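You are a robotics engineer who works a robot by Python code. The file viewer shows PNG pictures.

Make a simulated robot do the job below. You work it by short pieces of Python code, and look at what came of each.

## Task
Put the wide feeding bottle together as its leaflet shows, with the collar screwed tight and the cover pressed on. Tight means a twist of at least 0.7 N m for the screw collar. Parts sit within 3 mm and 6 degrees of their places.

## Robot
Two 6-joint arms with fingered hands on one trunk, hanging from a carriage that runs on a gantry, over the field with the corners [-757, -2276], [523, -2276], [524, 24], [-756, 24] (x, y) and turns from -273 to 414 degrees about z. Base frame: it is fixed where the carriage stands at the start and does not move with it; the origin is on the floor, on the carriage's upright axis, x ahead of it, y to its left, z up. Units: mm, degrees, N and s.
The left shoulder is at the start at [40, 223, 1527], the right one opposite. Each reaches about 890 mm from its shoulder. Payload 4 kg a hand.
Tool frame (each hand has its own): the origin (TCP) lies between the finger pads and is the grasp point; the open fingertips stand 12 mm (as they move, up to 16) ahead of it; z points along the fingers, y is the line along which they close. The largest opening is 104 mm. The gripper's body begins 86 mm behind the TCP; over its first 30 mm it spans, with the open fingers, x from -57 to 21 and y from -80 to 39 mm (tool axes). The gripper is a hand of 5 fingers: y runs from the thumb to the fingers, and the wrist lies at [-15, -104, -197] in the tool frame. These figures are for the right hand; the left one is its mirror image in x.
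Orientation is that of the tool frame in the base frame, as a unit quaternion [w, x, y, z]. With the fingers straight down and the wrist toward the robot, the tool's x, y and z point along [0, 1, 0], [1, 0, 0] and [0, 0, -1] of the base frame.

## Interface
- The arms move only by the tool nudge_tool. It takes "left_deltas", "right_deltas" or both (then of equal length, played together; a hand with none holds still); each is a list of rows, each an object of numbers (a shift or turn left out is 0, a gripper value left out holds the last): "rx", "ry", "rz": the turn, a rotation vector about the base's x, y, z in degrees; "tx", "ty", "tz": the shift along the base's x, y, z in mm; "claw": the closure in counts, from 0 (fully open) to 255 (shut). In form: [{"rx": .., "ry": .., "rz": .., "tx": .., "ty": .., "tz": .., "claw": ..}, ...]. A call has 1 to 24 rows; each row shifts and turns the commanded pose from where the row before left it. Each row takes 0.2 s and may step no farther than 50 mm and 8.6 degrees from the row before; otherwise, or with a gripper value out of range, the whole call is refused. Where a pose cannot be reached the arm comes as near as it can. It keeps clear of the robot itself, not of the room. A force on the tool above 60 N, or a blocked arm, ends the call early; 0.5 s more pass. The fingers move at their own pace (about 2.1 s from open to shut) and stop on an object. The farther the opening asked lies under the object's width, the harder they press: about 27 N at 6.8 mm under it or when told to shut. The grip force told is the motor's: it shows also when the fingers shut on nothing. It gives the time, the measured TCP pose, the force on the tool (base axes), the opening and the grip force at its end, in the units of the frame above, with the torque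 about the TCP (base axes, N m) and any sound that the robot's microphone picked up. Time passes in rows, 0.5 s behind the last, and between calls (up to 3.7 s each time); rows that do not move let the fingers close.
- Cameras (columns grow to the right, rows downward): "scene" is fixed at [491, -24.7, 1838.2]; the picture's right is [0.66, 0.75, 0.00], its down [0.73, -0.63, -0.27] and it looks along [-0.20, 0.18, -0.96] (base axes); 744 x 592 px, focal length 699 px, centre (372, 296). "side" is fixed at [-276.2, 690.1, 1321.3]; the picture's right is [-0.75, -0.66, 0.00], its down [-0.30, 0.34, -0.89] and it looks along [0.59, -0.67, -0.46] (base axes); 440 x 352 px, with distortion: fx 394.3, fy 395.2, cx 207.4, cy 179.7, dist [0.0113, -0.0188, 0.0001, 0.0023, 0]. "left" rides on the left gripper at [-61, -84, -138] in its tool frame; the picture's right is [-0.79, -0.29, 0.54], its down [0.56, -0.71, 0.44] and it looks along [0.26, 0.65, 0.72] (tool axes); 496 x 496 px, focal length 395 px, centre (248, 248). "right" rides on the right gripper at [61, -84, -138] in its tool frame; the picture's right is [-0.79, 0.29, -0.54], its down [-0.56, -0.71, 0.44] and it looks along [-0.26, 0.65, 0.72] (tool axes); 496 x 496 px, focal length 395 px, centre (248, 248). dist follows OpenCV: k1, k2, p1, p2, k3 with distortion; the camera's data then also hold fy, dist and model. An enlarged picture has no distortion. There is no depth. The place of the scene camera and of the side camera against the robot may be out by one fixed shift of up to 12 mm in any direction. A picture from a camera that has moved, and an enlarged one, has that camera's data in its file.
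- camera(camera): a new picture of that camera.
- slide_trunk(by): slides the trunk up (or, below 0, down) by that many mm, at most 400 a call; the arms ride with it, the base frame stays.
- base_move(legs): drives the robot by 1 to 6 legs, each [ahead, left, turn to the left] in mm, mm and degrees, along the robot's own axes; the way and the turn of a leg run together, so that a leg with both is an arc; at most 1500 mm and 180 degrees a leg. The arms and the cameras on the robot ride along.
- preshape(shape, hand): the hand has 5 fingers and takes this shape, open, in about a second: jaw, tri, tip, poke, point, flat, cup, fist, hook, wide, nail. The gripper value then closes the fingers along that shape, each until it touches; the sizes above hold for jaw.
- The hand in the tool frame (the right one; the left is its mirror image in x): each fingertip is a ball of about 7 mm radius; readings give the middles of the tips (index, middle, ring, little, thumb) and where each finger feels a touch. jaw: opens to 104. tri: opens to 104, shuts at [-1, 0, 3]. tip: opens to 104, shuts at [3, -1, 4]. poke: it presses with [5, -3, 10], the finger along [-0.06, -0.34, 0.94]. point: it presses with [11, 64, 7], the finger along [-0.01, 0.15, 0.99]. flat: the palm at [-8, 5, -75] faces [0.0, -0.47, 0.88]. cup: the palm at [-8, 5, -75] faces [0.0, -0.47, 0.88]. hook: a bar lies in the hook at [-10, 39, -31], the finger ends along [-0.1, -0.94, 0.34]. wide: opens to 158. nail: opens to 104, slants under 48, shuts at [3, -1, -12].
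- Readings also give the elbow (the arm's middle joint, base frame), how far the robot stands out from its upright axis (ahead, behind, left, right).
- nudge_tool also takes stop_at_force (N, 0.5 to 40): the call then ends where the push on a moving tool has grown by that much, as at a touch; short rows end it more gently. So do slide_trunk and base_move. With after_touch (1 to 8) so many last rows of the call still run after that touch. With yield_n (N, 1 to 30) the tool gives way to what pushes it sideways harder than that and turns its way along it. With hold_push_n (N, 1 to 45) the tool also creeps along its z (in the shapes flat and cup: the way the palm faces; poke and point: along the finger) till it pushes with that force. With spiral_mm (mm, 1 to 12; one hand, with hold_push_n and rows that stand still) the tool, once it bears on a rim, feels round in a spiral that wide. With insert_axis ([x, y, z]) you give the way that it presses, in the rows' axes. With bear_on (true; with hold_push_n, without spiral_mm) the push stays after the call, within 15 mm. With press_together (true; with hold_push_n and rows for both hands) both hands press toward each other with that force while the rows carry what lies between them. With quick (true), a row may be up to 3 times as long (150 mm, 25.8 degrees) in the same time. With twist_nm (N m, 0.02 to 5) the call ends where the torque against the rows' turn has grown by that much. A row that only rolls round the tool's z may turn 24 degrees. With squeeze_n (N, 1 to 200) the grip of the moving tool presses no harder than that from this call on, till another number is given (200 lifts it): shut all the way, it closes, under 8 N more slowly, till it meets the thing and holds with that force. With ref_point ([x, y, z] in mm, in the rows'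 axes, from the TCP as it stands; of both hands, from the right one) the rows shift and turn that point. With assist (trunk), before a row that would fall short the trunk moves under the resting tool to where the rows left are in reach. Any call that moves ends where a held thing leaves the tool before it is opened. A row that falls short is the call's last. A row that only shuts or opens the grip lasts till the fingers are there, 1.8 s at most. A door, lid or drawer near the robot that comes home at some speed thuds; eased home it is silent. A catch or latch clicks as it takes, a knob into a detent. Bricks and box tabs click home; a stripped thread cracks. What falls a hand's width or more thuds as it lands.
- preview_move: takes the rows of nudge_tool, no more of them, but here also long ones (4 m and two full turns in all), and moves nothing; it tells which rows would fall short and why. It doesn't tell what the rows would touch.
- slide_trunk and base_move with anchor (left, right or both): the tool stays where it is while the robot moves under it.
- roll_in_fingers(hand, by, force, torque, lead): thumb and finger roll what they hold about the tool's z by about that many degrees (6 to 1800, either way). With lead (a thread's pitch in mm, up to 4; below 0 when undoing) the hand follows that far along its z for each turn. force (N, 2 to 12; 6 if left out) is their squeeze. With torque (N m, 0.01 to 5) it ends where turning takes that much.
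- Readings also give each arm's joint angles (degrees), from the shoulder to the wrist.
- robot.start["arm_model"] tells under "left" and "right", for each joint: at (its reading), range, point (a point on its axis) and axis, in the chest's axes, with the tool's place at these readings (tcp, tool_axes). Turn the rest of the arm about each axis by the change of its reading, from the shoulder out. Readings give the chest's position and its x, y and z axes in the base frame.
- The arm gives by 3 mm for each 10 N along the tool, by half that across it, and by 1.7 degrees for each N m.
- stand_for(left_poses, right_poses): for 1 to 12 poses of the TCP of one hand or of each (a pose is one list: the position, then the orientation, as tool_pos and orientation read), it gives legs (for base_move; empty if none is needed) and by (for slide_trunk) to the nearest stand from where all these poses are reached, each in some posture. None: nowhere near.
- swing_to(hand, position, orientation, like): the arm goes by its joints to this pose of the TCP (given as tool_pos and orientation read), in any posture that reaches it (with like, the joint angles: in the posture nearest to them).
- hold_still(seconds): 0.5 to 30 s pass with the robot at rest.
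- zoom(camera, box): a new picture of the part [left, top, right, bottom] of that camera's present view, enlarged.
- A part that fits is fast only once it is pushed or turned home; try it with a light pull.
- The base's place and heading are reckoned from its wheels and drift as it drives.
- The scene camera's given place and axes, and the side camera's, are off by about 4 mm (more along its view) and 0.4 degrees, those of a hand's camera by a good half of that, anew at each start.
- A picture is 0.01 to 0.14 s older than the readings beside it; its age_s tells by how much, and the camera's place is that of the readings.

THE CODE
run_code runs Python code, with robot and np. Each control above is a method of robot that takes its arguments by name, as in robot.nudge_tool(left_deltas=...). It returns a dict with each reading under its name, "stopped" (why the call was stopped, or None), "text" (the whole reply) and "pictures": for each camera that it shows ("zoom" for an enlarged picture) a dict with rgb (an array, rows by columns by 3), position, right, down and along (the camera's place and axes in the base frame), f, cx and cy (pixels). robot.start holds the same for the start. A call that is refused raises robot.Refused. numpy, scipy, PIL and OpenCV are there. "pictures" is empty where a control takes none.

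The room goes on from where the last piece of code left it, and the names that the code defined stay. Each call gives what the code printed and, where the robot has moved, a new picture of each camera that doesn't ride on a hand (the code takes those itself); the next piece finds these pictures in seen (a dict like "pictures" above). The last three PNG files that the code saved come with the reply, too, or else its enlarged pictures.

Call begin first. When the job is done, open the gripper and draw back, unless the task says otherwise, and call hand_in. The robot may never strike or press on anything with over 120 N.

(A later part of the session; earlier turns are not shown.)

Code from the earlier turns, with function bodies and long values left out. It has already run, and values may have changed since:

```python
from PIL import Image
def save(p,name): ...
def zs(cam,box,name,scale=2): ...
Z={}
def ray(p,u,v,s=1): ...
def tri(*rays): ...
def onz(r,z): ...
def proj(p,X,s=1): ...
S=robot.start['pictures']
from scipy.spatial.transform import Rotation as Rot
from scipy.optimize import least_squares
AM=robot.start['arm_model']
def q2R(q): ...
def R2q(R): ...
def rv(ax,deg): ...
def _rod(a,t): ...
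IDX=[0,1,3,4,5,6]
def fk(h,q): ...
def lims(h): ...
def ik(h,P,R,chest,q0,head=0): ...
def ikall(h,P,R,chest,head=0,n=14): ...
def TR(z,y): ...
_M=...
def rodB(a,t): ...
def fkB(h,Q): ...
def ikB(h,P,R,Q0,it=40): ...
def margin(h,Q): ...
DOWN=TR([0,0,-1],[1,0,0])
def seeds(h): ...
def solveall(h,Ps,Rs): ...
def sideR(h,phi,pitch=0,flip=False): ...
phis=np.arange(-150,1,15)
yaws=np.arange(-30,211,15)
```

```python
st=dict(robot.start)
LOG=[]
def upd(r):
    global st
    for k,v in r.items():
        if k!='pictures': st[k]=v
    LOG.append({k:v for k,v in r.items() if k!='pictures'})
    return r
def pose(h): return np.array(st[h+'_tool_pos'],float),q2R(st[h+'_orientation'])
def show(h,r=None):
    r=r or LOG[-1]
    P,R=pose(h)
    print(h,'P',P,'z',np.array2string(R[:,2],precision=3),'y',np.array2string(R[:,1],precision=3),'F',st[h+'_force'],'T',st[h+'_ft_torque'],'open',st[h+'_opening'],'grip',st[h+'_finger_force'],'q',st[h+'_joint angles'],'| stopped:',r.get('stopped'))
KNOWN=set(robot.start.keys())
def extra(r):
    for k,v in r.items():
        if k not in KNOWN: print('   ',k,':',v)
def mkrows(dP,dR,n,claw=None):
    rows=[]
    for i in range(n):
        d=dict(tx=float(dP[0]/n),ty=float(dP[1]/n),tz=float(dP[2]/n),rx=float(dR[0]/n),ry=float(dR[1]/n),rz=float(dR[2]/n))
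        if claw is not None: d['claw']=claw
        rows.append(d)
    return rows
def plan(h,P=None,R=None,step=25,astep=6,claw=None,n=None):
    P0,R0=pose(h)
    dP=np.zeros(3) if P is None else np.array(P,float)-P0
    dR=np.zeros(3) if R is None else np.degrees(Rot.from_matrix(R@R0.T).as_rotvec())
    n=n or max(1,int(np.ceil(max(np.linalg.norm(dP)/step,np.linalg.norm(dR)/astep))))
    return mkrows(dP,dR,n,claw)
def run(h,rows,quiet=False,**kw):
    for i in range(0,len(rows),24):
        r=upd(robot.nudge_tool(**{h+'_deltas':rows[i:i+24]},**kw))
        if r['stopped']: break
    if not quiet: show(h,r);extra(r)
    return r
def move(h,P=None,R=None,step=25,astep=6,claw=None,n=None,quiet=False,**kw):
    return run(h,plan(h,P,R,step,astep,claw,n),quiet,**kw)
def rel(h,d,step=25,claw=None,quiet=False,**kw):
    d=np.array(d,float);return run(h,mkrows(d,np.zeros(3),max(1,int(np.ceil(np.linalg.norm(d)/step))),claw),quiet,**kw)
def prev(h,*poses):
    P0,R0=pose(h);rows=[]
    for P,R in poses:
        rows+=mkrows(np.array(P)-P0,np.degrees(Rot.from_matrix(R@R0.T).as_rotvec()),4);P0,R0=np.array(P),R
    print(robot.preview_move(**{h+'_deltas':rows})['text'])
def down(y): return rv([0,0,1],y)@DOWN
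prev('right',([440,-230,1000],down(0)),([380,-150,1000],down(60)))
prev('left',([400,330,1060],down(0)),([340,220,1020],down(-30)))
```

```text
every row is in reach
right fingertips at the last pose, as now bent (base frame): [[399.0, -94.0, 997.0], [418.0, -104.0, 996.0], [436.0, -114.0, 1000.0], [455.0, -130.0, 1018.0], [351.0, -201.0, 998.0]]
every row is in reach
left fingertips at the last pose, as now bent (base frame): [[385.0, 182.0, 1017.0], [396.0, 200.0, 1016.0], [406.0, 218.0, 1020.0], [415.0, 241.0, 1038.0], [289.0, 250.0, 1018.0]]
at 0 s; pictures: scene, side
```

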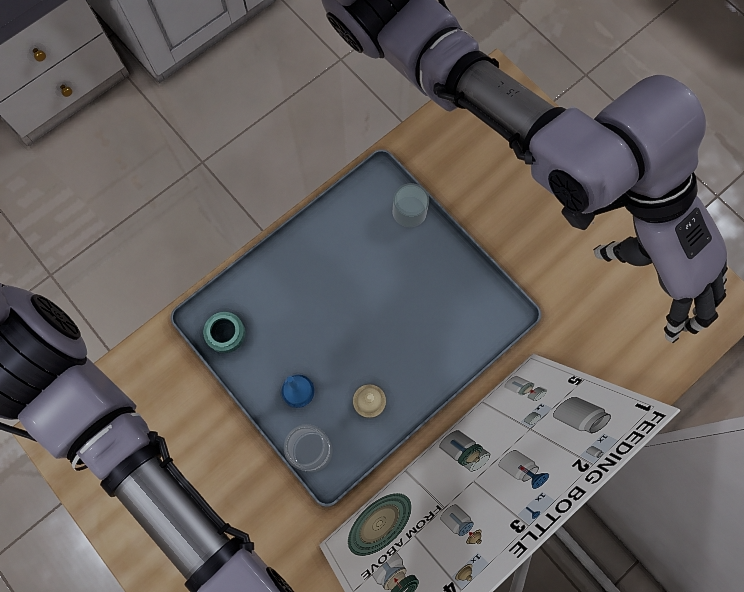

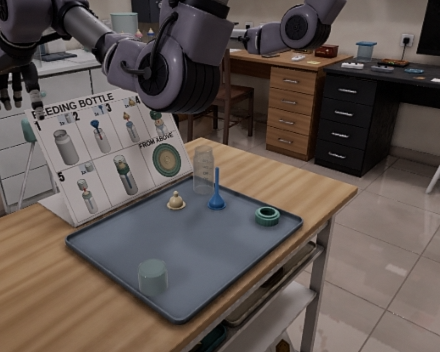

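```python
move('right',[440,-230,1000],down(0)); move('right',[380,-150,1000],down(60))
move('left',[400,330,1060],down(0)); r=move('left',[340,220,1020],down(-30))
print(r['pictures'].keys())
r=upd(robot.preshape(shape='tri',hand='right'));r=upd(robot.preshape(shape='tri',hand='left'));print(r['text'])
def cam(c): return robot.camera(camera=c)['pictures'][c]
pl=cam('left');pr=cam('right')
Image.fromarray(np.hstack([pl['rgb'],pr['rgb']]).astype(np.uint8)).save('a.png')
```

```text
right P [ 440.9 -230.8 1002.3] z [ 0.003  0.    -1.   ] y [1.    0.    0.003] F [0.1, 0.2, -0.6] T [0.01, 0.0, -0.02] open 103.9 grip 0.0 q [-7.1, -8.0, 0.0, 105.5, -6.5, -61.1, -2.4] | stopped: None
    right joints allow a turn about the tool's z of : [10.0, -120.0]
right P [ 377.8 -150.6  997.4] z [ 0.005 -0.003 -1.   ] y [ 0.499  0.867 -0.   ] F [-0.2, 0.5, -0.2] T [-0.01, 0.02, -0.01] open 103.9 grip 0.0 q [-7.3, -6.7, 0.0, 111.1, 25.4, -85.1, -60.1] | stopped: None
    right joints allow a turn about the tool's z of : [10.0, -50.0]
left P [ 398.5  332.1 1059.1] z [ 0.  0. -1.] y [1. 0. 0.] F [0.2, 0.0, -0.5] T [0.06, -0.01, 0.01] open 103.5 grip 0.0 q [-15.4, 16.9, 0.0, 120.9, 10.9, -67.6, 9.3] | stopped: None
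    left joints allow a turn about the tool's z of : [110.0, -120.0]
left P [ 339.5  217.  1020.5] z [ 0.002  0.001 -1.   ] y [ 0.864 -0.504  0.001] F [0.0, -0.4, 0.3] T [-0.01, 0.04, 0.01] open 103.5 grip 0.1 q [-21.0, 0.0, 0.0, 124.4, 18.5, -71.3, -31.1] | stopped: None
    left joints allow a turn about the tool's z of : [80.0, -20.0]
dict_keys([])
t: 9.3
left_tool_pos: [339.5, 217.1, 1020.3]
left_orientation: [0.0, 0.867, 0.499, -0.001]
left_force: [-0.4, -0.4, 0.5]
left_ft_torque: [0.02, 0.03, 0.03]
left_opening: 103.6
left_finger_force: 0.0
left_shape: tri
left_fingertips: [[-10.8, 58.8, 3.0], [10.3, 59.0, 3.9], [26.2, -7.6, -52.4], [42.3, -11.1, -56.1], [-0.5, -59.4, 1.7]]
left_joint angles: [-21.0, 0.2, 0.0, 124.4, 18.6, -71.2, -30.9]
left_elbow: [-56.9, 224.2, 1193.8]
right_tool_pos: [377.8, -150.7, 997.4]
right_orientation: [0.003, 0.26, 0.966, -0.001]
right_force: [0.5, 0.1, 0.8]
right_ft_torque: [-0.02, 0.01, 0.05]
right_opening: 104.0
right_finger_force: 0.1
right_shape: tri
right_fingertips: [[10.9, 57.6, 3.0], [-10.8, 58.7, 3.9], [-26.1, -6.6, -55.1], [-42.9, -10.1, -60.9], [0.0, -60.3, 1.7]]
right_joint angles: [-7.3, -6.6, 0.0, 111.1, 25.4, -85.1, -59.9]
right_elbow: [26.6, -180.9, 1184.1]
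trunk travel left (down, up): [-700.0, 100.0]
robot x, y, heading: [1.5, 0.2, -0.2]
stands out: [445.0, 113.0, 329.0, 296.0]
chest position: [1.4, -0.4, 1528.0]
chest axes: [[1.0, 0.0, 0.0], [0.0, 1.0, 0.0], [0.0, 0.0, 1.0]]
at 9 s; pictures: scene, side, a.png
```

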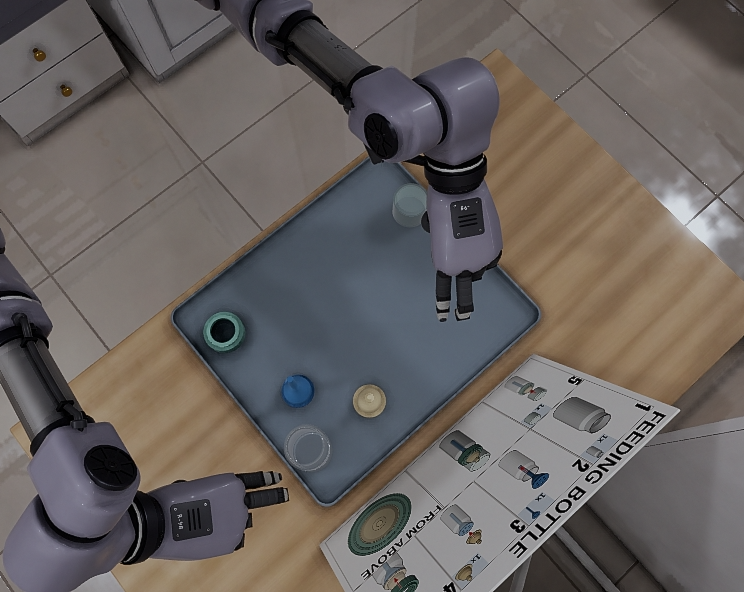

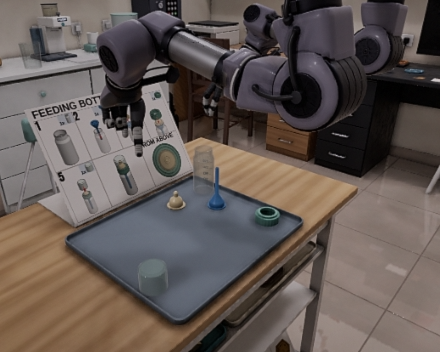

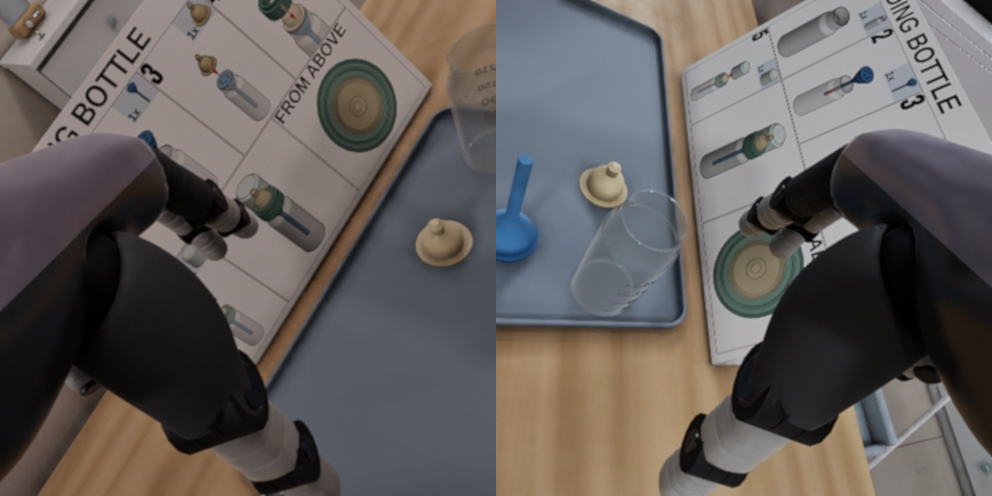

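```python
from PIL import ImageDraw
def circ(C,r,ax=(0,0,1),n=72):
    ax=np.array(ax,float);ax/=np.linalg.norm(ax);a=np.cross(ax,[0.3,0.9,0.2]);a/=np.linalg.norm(a);b=np.cross(ax,a)
    t=np.linspace(0,2*np.pi,n+1)[:,None];return np.array(C)+r*(np.cos(t)*a+np.sin(t)*b)
def tips(h):
    P,R=pose(h);return P+np.array(st[h+'_fingertips'])@R.T
def zoomat(c,X,half,name=None,scale=2,pts=None,circles=None,gain=1.0):
    p=cam(c);u,v=proj(p,np.array(X,float))[0];H,W=p['rgb'].shape[:2]
    hw=half;hh=half*H/W
    u=np.clip(u,hw,W-hw);v=np.clip(v,hh,H-hh)
    z=robot.zoom(camera=c,box=[int(round(u-hw)),int(round(v-hh)),int(round(u+hw)),int(round(v+hh))])['pictures']['zoom']
    if name: draw(z,name,scale,pts,circles,gain)
    return z
def draw(z,name,scale=2,pts=None,circles=None,gain=1.0):
    im=Image.fromarray(np.clip(np.asarray(z['rgb'])*gain,0,255).astype(np.uint8));im=im.resize((int(im.width*scale),int(im.height*scale)),Image.LANCZOS)
    d=ImageDraw.Draw(im)
    if pts is not None:
        for u,v in proj(z,np.array(pts,float),scale): d.line([u-6,v,u+6,v],fill='red');d.line([u,v-6,u,v+6],fill='red')
    for c in circles or []:
        for u,v in proj(z,c,scale): d.ellipse([u-1,v-1,u+1,v+1],fill='yellow')
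    if name: im.save(name)
    return im
LM=np.array([[391.3,58.2,818.6],[308.9,-13.4,888.8],[393.1,-54.6,905.7]])
CS=[circ([391.6,58,778.3],25),circ([309.6,-14.1,778.5],25),circ(LM[2],25)]
Z['l1']=zoomat('left',LM[0],42,'a.png',2,LM,CS,1.3)
Z['r1']=zoomat('right',[370,10,830],100,'b.png',2,LM,CS,1.3)
Z['s4']=zoomat('side',pose('left')[0],40,'c.png',2,tips('left'),gain=1.5)
```

```text
at 9 s; pictures: a.png, b.png, c.png
```

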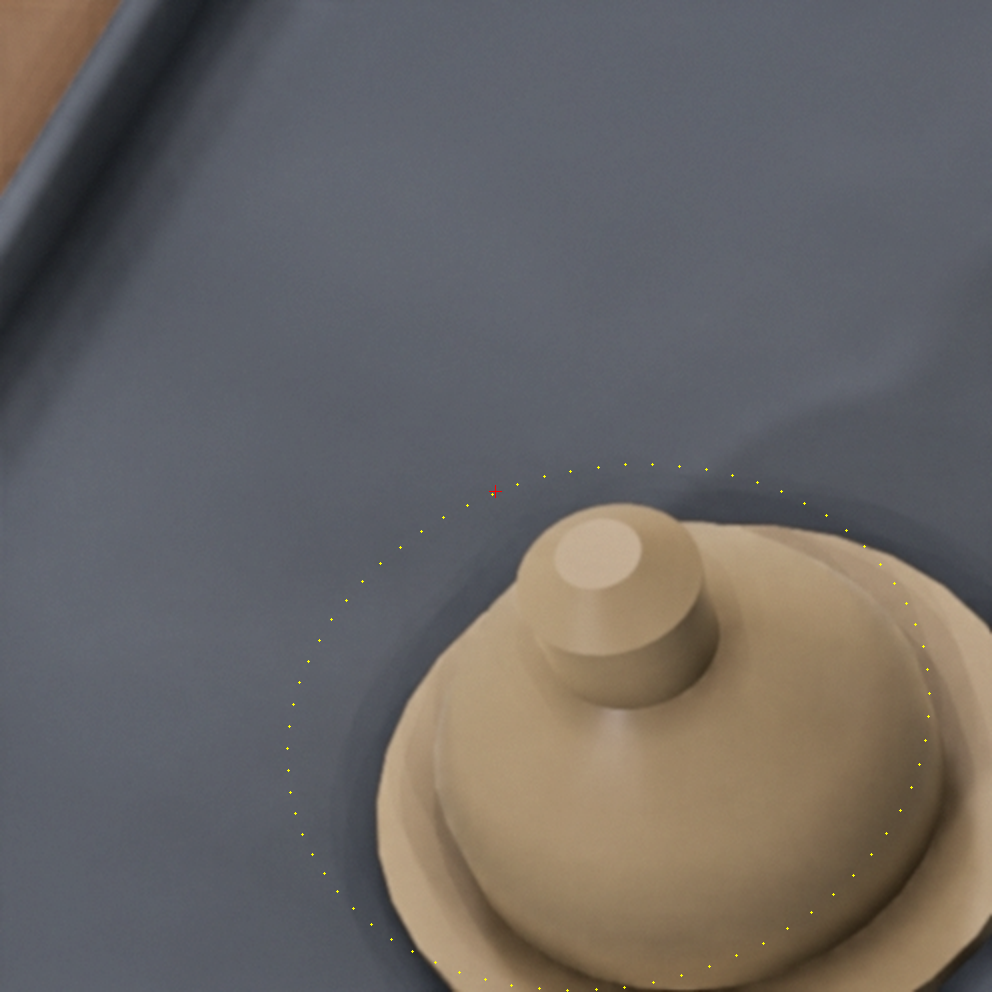

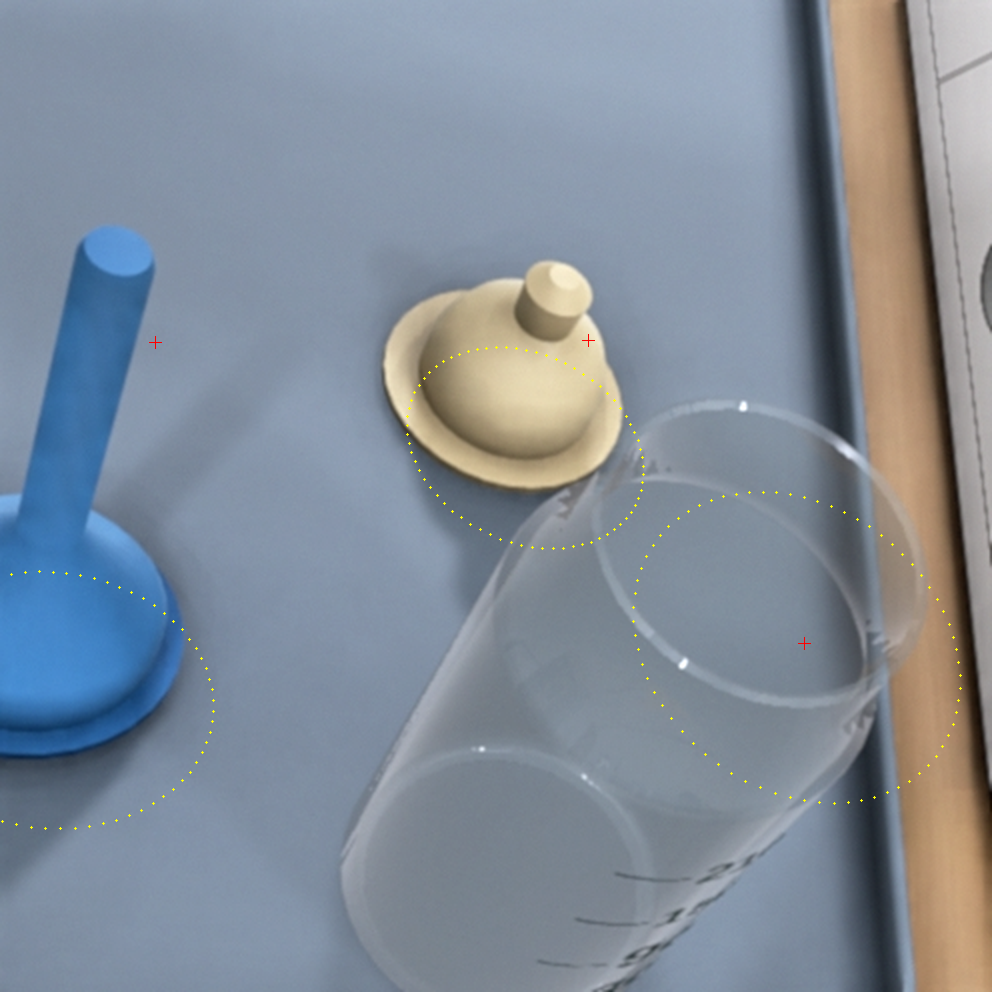

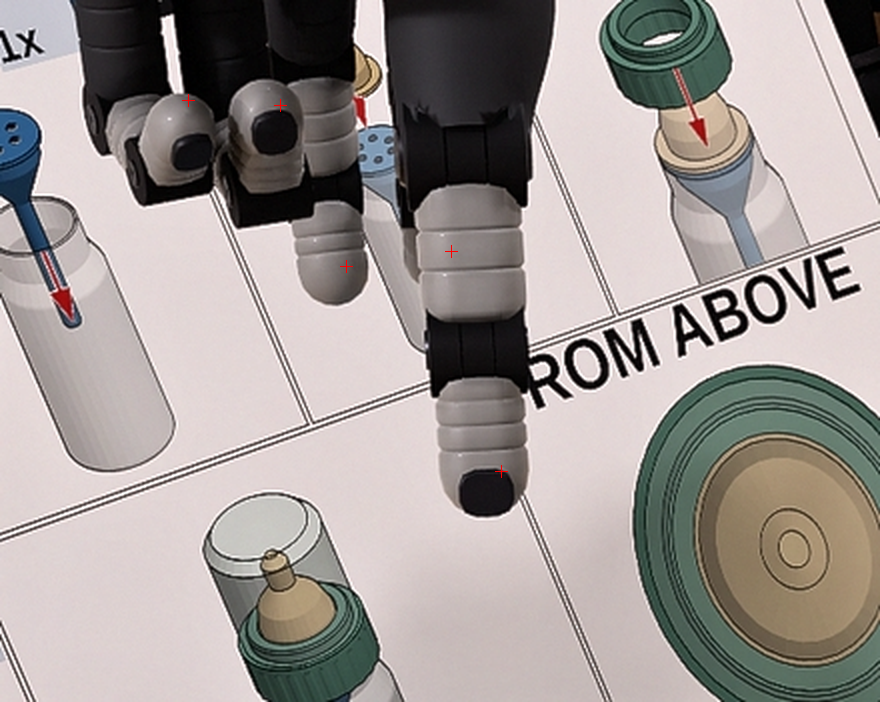

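```python
X,e=tri(ray(Z['l1'],598,553,2),ray(Z['r1'],562,277,2));print(X,e,X-LM[0])
OBS=[]  # (camera, picture, landmark, u, v, scale)
OBS+=[('left',Z['l1'],'teat',598,553,2),('right',Z['r1'],'teat',562,277,2),('right',Z['r1'],'vent',117,251,2),('right',Z['r1'],'bottle',759,554,2)]
OBS+=[('side',Z['s1'],'teat',166,481,2),('side',Z['s1'],'vent',554,258,2),('side',Z['s1'],'bottle',427,79,2),('scene',Z['t1'],'teat',812,275,1.5),('scene',Z['t1'],'vent',223,143,1.5),('scene',Z['t1'],'bottle',336,640,1.5)]
OBS+=[('side',Z['s2'],'collar',447,370,2),('scene',Z['t2'],'collar',546,435,1.5),('side',Z['s3'],'cover',440,255,2),('scene',Z['t3'],'cover',570,380,1.5)]
off=X-LM[0]
prev('left',([330,130,990],down(-75)))
prev('right',([380,-220,1000],down(95)))
```

```text
[380.7  64.3 827.3] [2.5, 2.5] [-10.6   6.1   8.7]
every row is in reach
left fingertips at the last pose, as now bent (base frame): [[336.0, 72.0, 987.0], [356.0, 77.0, 986.0], [354.0, 145.0, 1043.0], [369.0, 153.0, 1046.0], [316.0, 188.0, 988.0]]
every row is in reach
right fingertips at the last pose, as now bent (base frame): [[365.0, -162.0, 997.0], [386.0, -159.0, 996.0], [408.0, -223.0, 1055.0], [424.0, -224.0, 1061.0], [387.0, -278.0, 999.0]]
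at 9 s; pictures: scene, side
```

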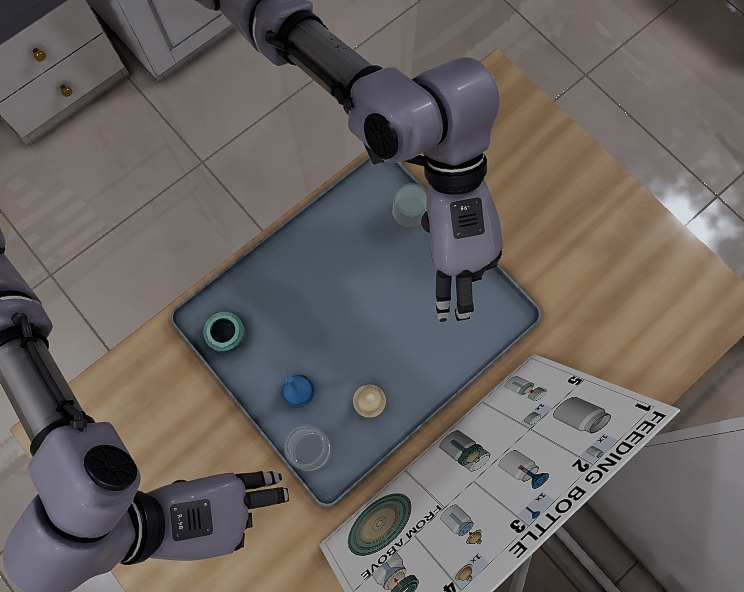

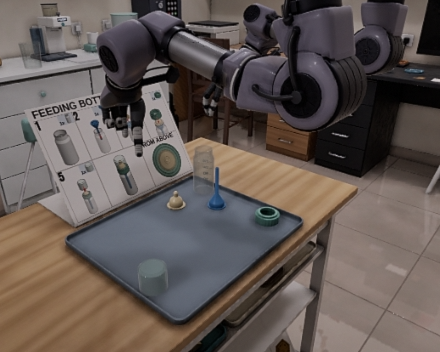

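```python
move('right',[380,-220,1000],down(95));move('left',[330,130,990],down(-75))
Z['l2']=cam('left');Z['r2']=cam('right')
print(proj(Z['l2'],LM+off),proj(Z['r2'],LM+off))
def zoompts(c,Xs,pad=25,name=None,scale=2,**kw):
    p=cam(c);uv=proj(p,np.array(Xs,float));lo=uv.min(0)-pad;hi=uv.max(0)+pad;H,W=p['rgb'].shape[:2]
    m=(lo+hi)/2;hw=max((hi-lo)[0]/2,(hi-lo)[1]/2*W/H,W/12);hw=min(hw,W/2);hh=hw*H/W
    u=np.clip(m[0],hw,W-hw);v=np.clip(m[1],hh,H-hh)
    z=robot.zoom(camera=c,box=[int(round(u-hw)),int(round(v-hh)),int(round(u+hw)),int(round(v+hh))])['pictures']['zoom']
    if name: draw(z,name,scale,**kw)
    return z
Z['l2']=zoompts('left',LM+off,35,'a.png',2,pts=LM+off,gain=1.3)
Z['r2']=zoompts('right',LM+off,35,'b.png',2,pts=LM+off,gain=1.1)
```

```text
right P [ 381.6 -219.7  999.8] z [-0.006 -0.004 -1.   ] y [-0.088  0.996 -0.004] F [0.3, -0.2, 0.3] T [-0.03, 0.02, -0.02] open 104.0 grip 0.1 q [3.2, 9.0, 0.0, 100.8, 47.2, -103.2, -84.1] | stopped: None
    right joints allow a turn about the tool's z of : [90.0, -20.0]
left P [331.  132.  991.1] z [ 0.006  0.001 -1.   ] y [ 0.262 -0.965  0.001] F [0.6, -0.1, -0.5] T [0.0, 0.02, -0.02] open 103.6 grip 0.1 q [-11.0, -8.9, 0.0, 113.6, 27.2, -92.7, -73.8] | stopped: None
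    left joints allow a turn about the tool's z of : [30.0, -10.0]
[[300.7 326.7]
 [341.4 181.1]
 [234.5 177.3]] [[252.  183.7]
 [198.5 126.8]
 [262.6 200.9]]
at 13 s; pictures: scene, side, a.png, b.png
```

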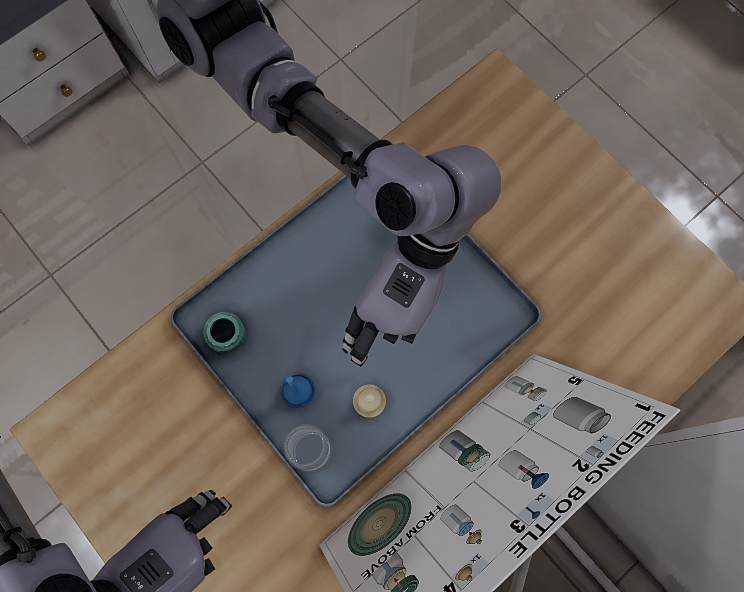

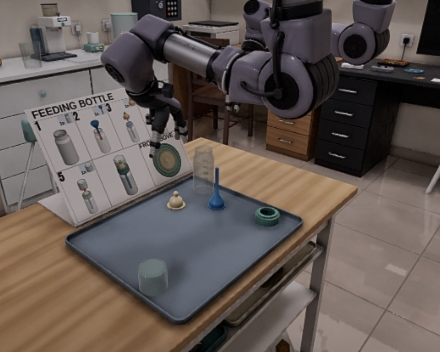

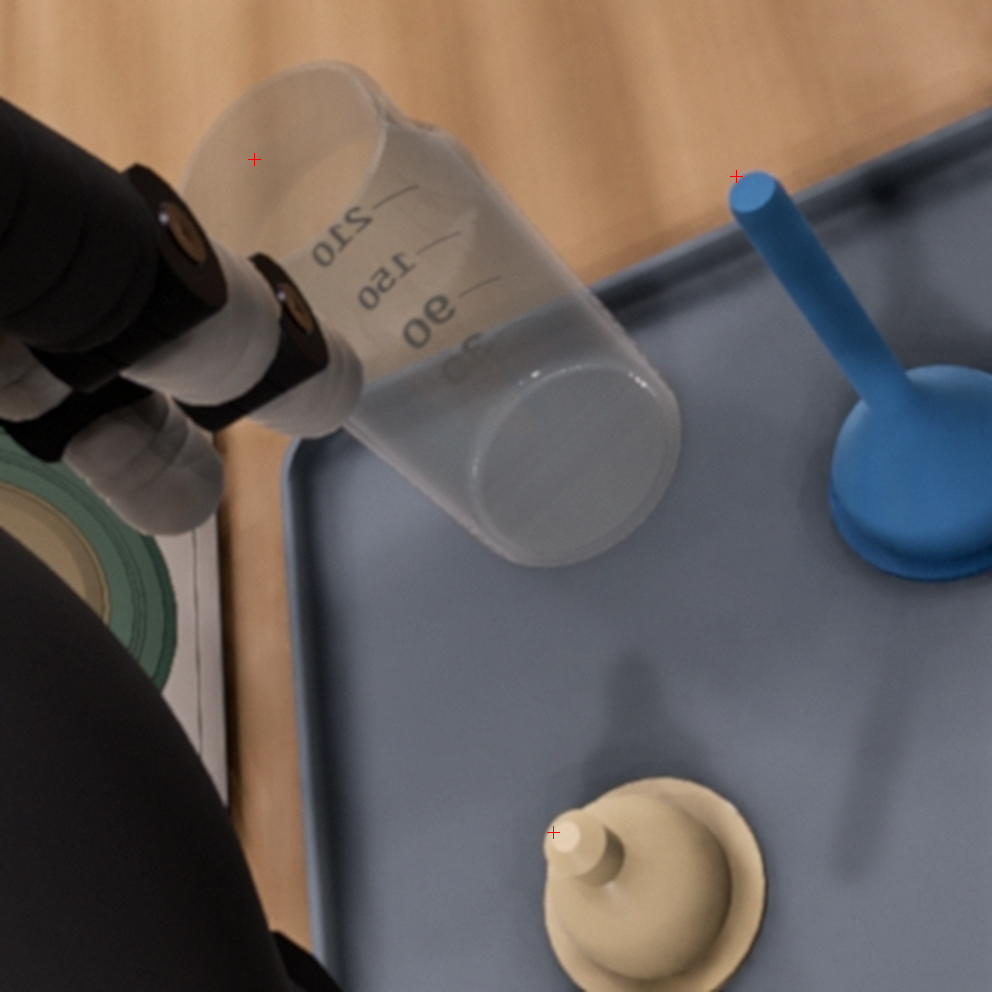

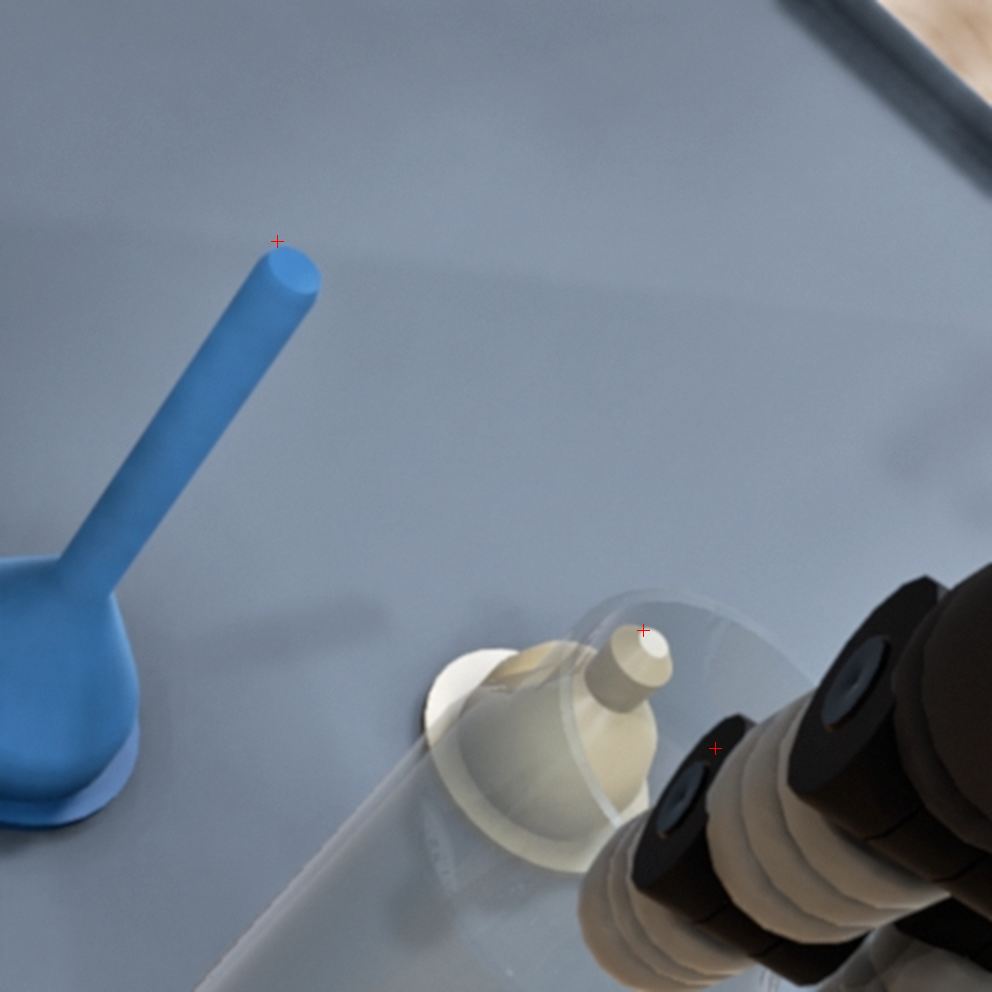

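```python
OBS+=[('left',Z['l2'],'teat',566,837,2),('left',Z['l2'],'vent',753,192,2),('right',Z['r2'],'teat',654,643,2),('right',Z['r2'],'vent',294,270,2)]
r=upd(robot.nudge_tool(left_deltas=[{'claw':200}]+[{}]*3,right_deltas=[{'claw':200}]+[{}]*3));show('left');show('right');print(st['left_fingertips'],st['right_fingertips'])
TP={h:tips(h) for h in ['left','right']}
Z['l3']=zoompts('left',TP['left'][[0,1,4]],40,'a.png',2,pts=TP['left'],gain=1.3)
Z['r3']=zoompts('right',TP['right'][[0,1,4]],40,'b.png',2,pts=TP['right'],gain=1.3)
Z['s5']=zoompts('side',TP['left'][[0,1,4]]-off,10,'c.png',2,pts=TP['left']-off,gain=1.5)
```

```text
left P [331.  131.9 991.3] z [ 0.006  0.003 -1.   ] y [ 0.264 -0.965 -0.001] F [-0.4, 0.5, 0.6] T [0.0, 0.01, 0.03] open 21.1 grip 0.1 q [-11.0, -8.8, 0.0, 113.6, 27.3, -92.7, -73.6] | stopped: None
right P [ 381.7 -219.9  999.9] z [-0.006 -0.004 -1.   ] y [-0.086  0.996 -0.004] F [-0.4, 0.3, 0.8] T [0.02, -0.01, -0.01] open 20.9 grip 0.1 q [3.2, 9.0, 0.0, 100.8, 47.2, -103.2, -84.0] | stopped: None
[[-7.3, 17.3, 4.4], [9.7, 19.2, 4.3], [25.5, -6.7, -54.6], [41.9, -10.4, -61.5], [0.3, -18.9, 2.3]] [[7.0, 18.5, 4.2], [-9.0, 19.7, 3.4], [-26.1, -6.6, -55.1], [-41.8, -9.7, -61.8], [-0.8, -19.6, 3.4]]
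at 16 s; pictures: scene, side, a.png, b.png, c.png
```

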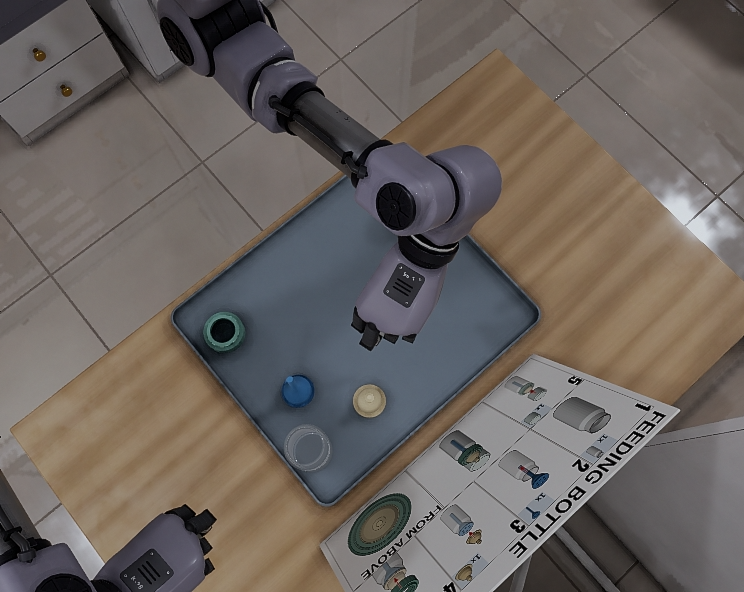

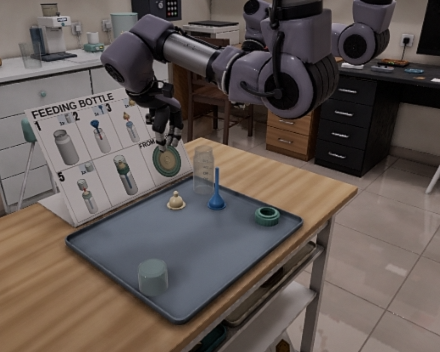

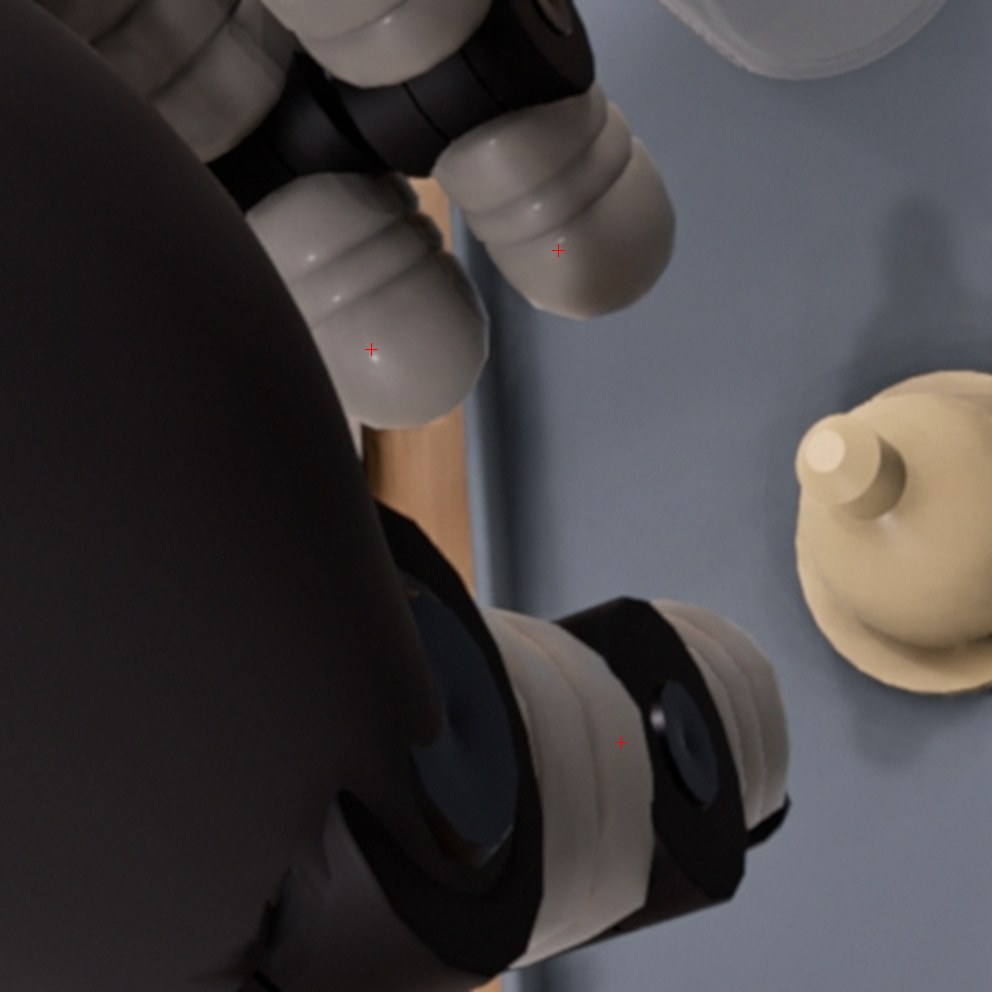

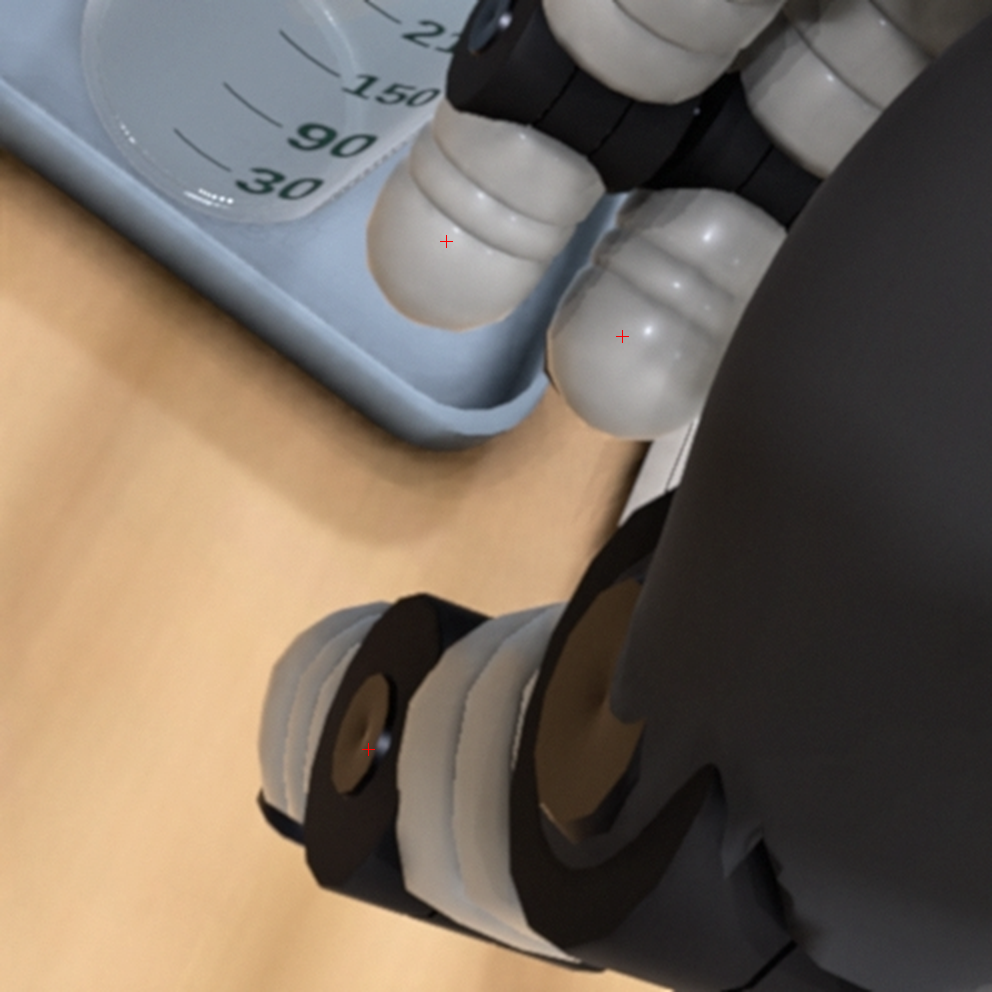

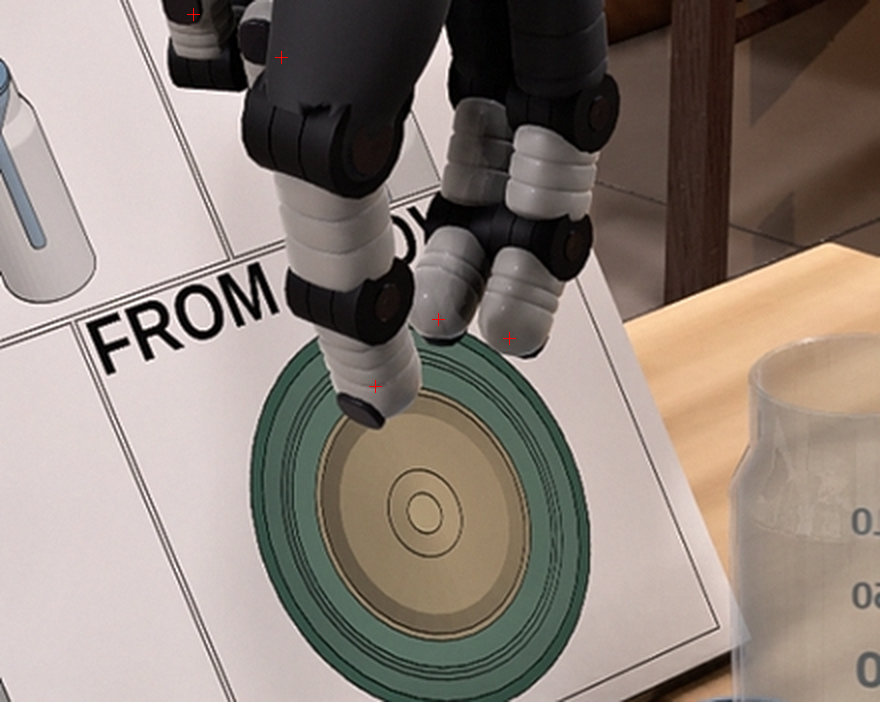

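```python
Ltip0=np.array([339.5,217.1,1020.3])+np.array([[-10.8,58.8,3.0],[10.3,59.0,3.9],[26.2,-7.6,-52.4],[42.3,-11.1,-56.1],[-0.5,-59.4,1.7]])@q2R([0.0,0.867,0.499,-0.001]).T
KOBS=[('left',Z['l3'],TP['left'][0],585,228,2),('left',Z['l3'],TP['left'][1],400,342,2),('right',Z['r3'],TP['right'][0],454,243,2),('right',Z['r3'],TP['right'][1],634,352,2),
('side',Z['s5'],TP['left'][4],380,380,2),('side',Z['s5'],TP['left'][1],440,304,2),('side',Z['s5'],TP['left'][0],515,320,2),('side',Z['s4'],Ltip0[1],332,271,2),('side',Z['s4'],Ltip0[4],483,473,2)]
CAMS=['left','right','scene','side']
def corr(p,c6):
    A=np.stack([p['right'],p['down'],p['along']],1);q=dict(p)
    q['position']=p['position']+A@c6[:3];A2=A@Rot.from_rotvec(np.radians(c6[3:])).as_matrix()
    q['right'],q['down'],q['along']=A2.T;return q
def bundle():
    global CAL,LMK
    names=sorted({o[2] for o in OBS})
    init={'teat':LM[0],'vent':LM[1],'bottle':LM[2],'collar':[167,-42,801],'cover':[200,310,826]}
    x0=np.r_[np.zeros(27),np.concatenate([init.get(n,[350,0,850]) for n in names])]
    def res(x,verbose=False):
        cal={c:x[6*i:6*i+6] for i,c in enumerate(CAMS)};sh=x[24:27];L={n:x[27+3*i:30+3*i] for i,n in enumerate(names)};out=[]
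        for c,p,n,u,v,s in OBS+KOBS:
            X=L[n] if isinstance(n,str) else n
            q=corr(p,cal[c]);o,d=ray(q,u,v,s);w=X-o;e=w-d*(w@d);e=np.array([e@q['right'],e@q['down']])
            sg=(0.9 if c in('left','right') else 0.4) if isinstance(n,str) else 0.9
            out+=list(e/sg)
            if verbose: print(c,n if isinstance(n,str) else 'tip',e)
        for c in ['left','right']: out+=list(cal[c][:3]/np.array([1.6,1.6,2.5]))+list(cal[c][3:]/0.2)
        for c in ['scene','side']:
            A=np.stack([S[c]['right'],S[c]['down'],S[c]['along']],1)
            out+=list((cal[c][:3]-A.T@sh)/np.array([3,3,5]))+list(cal[c][3:]/0.3)
        out+=list(sh/7);return np.array(out)
    s=least_squares(res,x0);res(s.x,True)
    CAL={c:s.x[6*i:6*i+6] for i,c in enumerate(CAMS)};LMK={n:s.x[27+3*i:30+3*i] for i,n in enumerate(names)}
    print({c:np.round(v,2).tolist() for c,v in CAL.items()},s.x[24:27]);print(LMK)
bundle()
```

```text
left teat [-0.5 -0.3]
right teat [-0.5  0.5]
right vent [-0.7  0.5]
right bottle [0.5 0.7]
side teat [ 0.1 -0. ]
side vent [0.2 0.1]
side bottle [-0.3  0. ]
scene teat [0.1 0.1]
scene vent [0.2 0.1]
scene bottle [-0.3 -0.2]
side collar [ 0.1 -0. ]
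scene collar [0.1 0. ]
side cover [-0.2  0. ]
scene cover [-0.2  0. ]
left teat [0.2 0.3]
left vent [-0.4 -0.1]
right teat [-0.  -0.7]
right vent [ 0.6 -0.7]
left tip [0.2 0.8]
left tip [-0.1 -0.3]
right tip [0.2 0.3]
right tip [-0.3 -0.8]
side tip [-0.7 -1.6]
side tip [0.  0.2]
side tip [-0.7  0.7]
side tip [0.7 0.2]
side tip [1.1 0.2]
{'left': [-1.6, 0.89, 0.86, -0.03, -0.17, -0.07], 'right': [-0.54, -0.12, -1.63, 0.13, -0.05, -0.15], 'scene': [-2.27, -7.7, 10.7, 0.25, 0.12, -0.12], 'side': [3.43, 2.47, -2.08, 0.19, -0.07, 0.1]} [-6.3  2.4 -2.1]
{'bottle': array([383.2, -45.4, 912.5]), 'collar': array([160.4, -33.3, 808.4]), 'cover': array([192.8, 314.5, 833.1]), 'teat': array([381.4,  65.9, 826.5]), 'vent': array([300.2,  -5. , 895.2])}
at 16 s; pictures: none, as the robot has not moved
```

```python
_cam0=lambda c: robot.camera(camera=c)['pictures'][c]
def fix(c,p):
    q=corr(p,CAL[c]);q['raw']=p;q['cam']=c;return q
def cam(c): return fix(c,_cam0(c))
def zoompts(c,Xs,pad=25,name=None,scale=2,**kw):
    p=cam(c);uv=proj(p,np.array(Xs,float));lo=uv.min(0)-pad;hi=uv.max(0)+pad;H,W=p['rgb'].shape[:2]
    m=(lo+hi)/2;hw=max((hi-lo)[0]/2,(hi-lo)[1]/2*W/H,W/12);hw=min(hw,W/2);hh=hw*H/W
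    u=np.clip(m[0],hw,W-hw);v=np.clip(m[1],hh,H-hh)
    z=fix(c,robot.zoom(camera=c,box=[int(round(u-hw)),int(round(v-hh)),int(round(u+hw)),int(round(v+hh))])['pictures']['zoom'])
    if name: draw(z,name,scale,**kw)
    return z
def model(prof,C,ax=(0,0,1),n=36):
    ax=np.array(ax,float);return [circ(np.array(C)+ax*z,r,ax,n) for r,z in prof]
Z0=782.3
BOT=[(29,2),(29,103),(25,112),(25,130)]
VENT=[(25,0),(25,3),(21.2,11),(4.8,35),(4.8,113)]
TEAT=[(25,0),(25,3),(18,3),(18,14),(6.5,30),(6.7,39),(3,44)]
COL=[(31,0),(31,21),(25.7,21),(25.7,26.5),(19.3,26.5)]
COV=[(29,0),(29,47),(24,51)]
def base(n): return np.r_[LMK[n][:2],Z0]
CS=model(BOT,base('bottle'))+model(VENT,base('vent'))+model(TEAT,base('teat'))+model(COL,base('collar'))+model(COV,base('cover'))
draw(fix('side',Z['s1']),'a.png',3,circles=CS,gain=1.3);draw(fix('side',Z['s2']),'b.png',2,circles=CS,gain=1.3);draw(fix('side',Z['s3']),'c.png',2,circles=CS,gain=1.3)
```

```text
at 16 s; pictures: a.png, b.png, c.png
```

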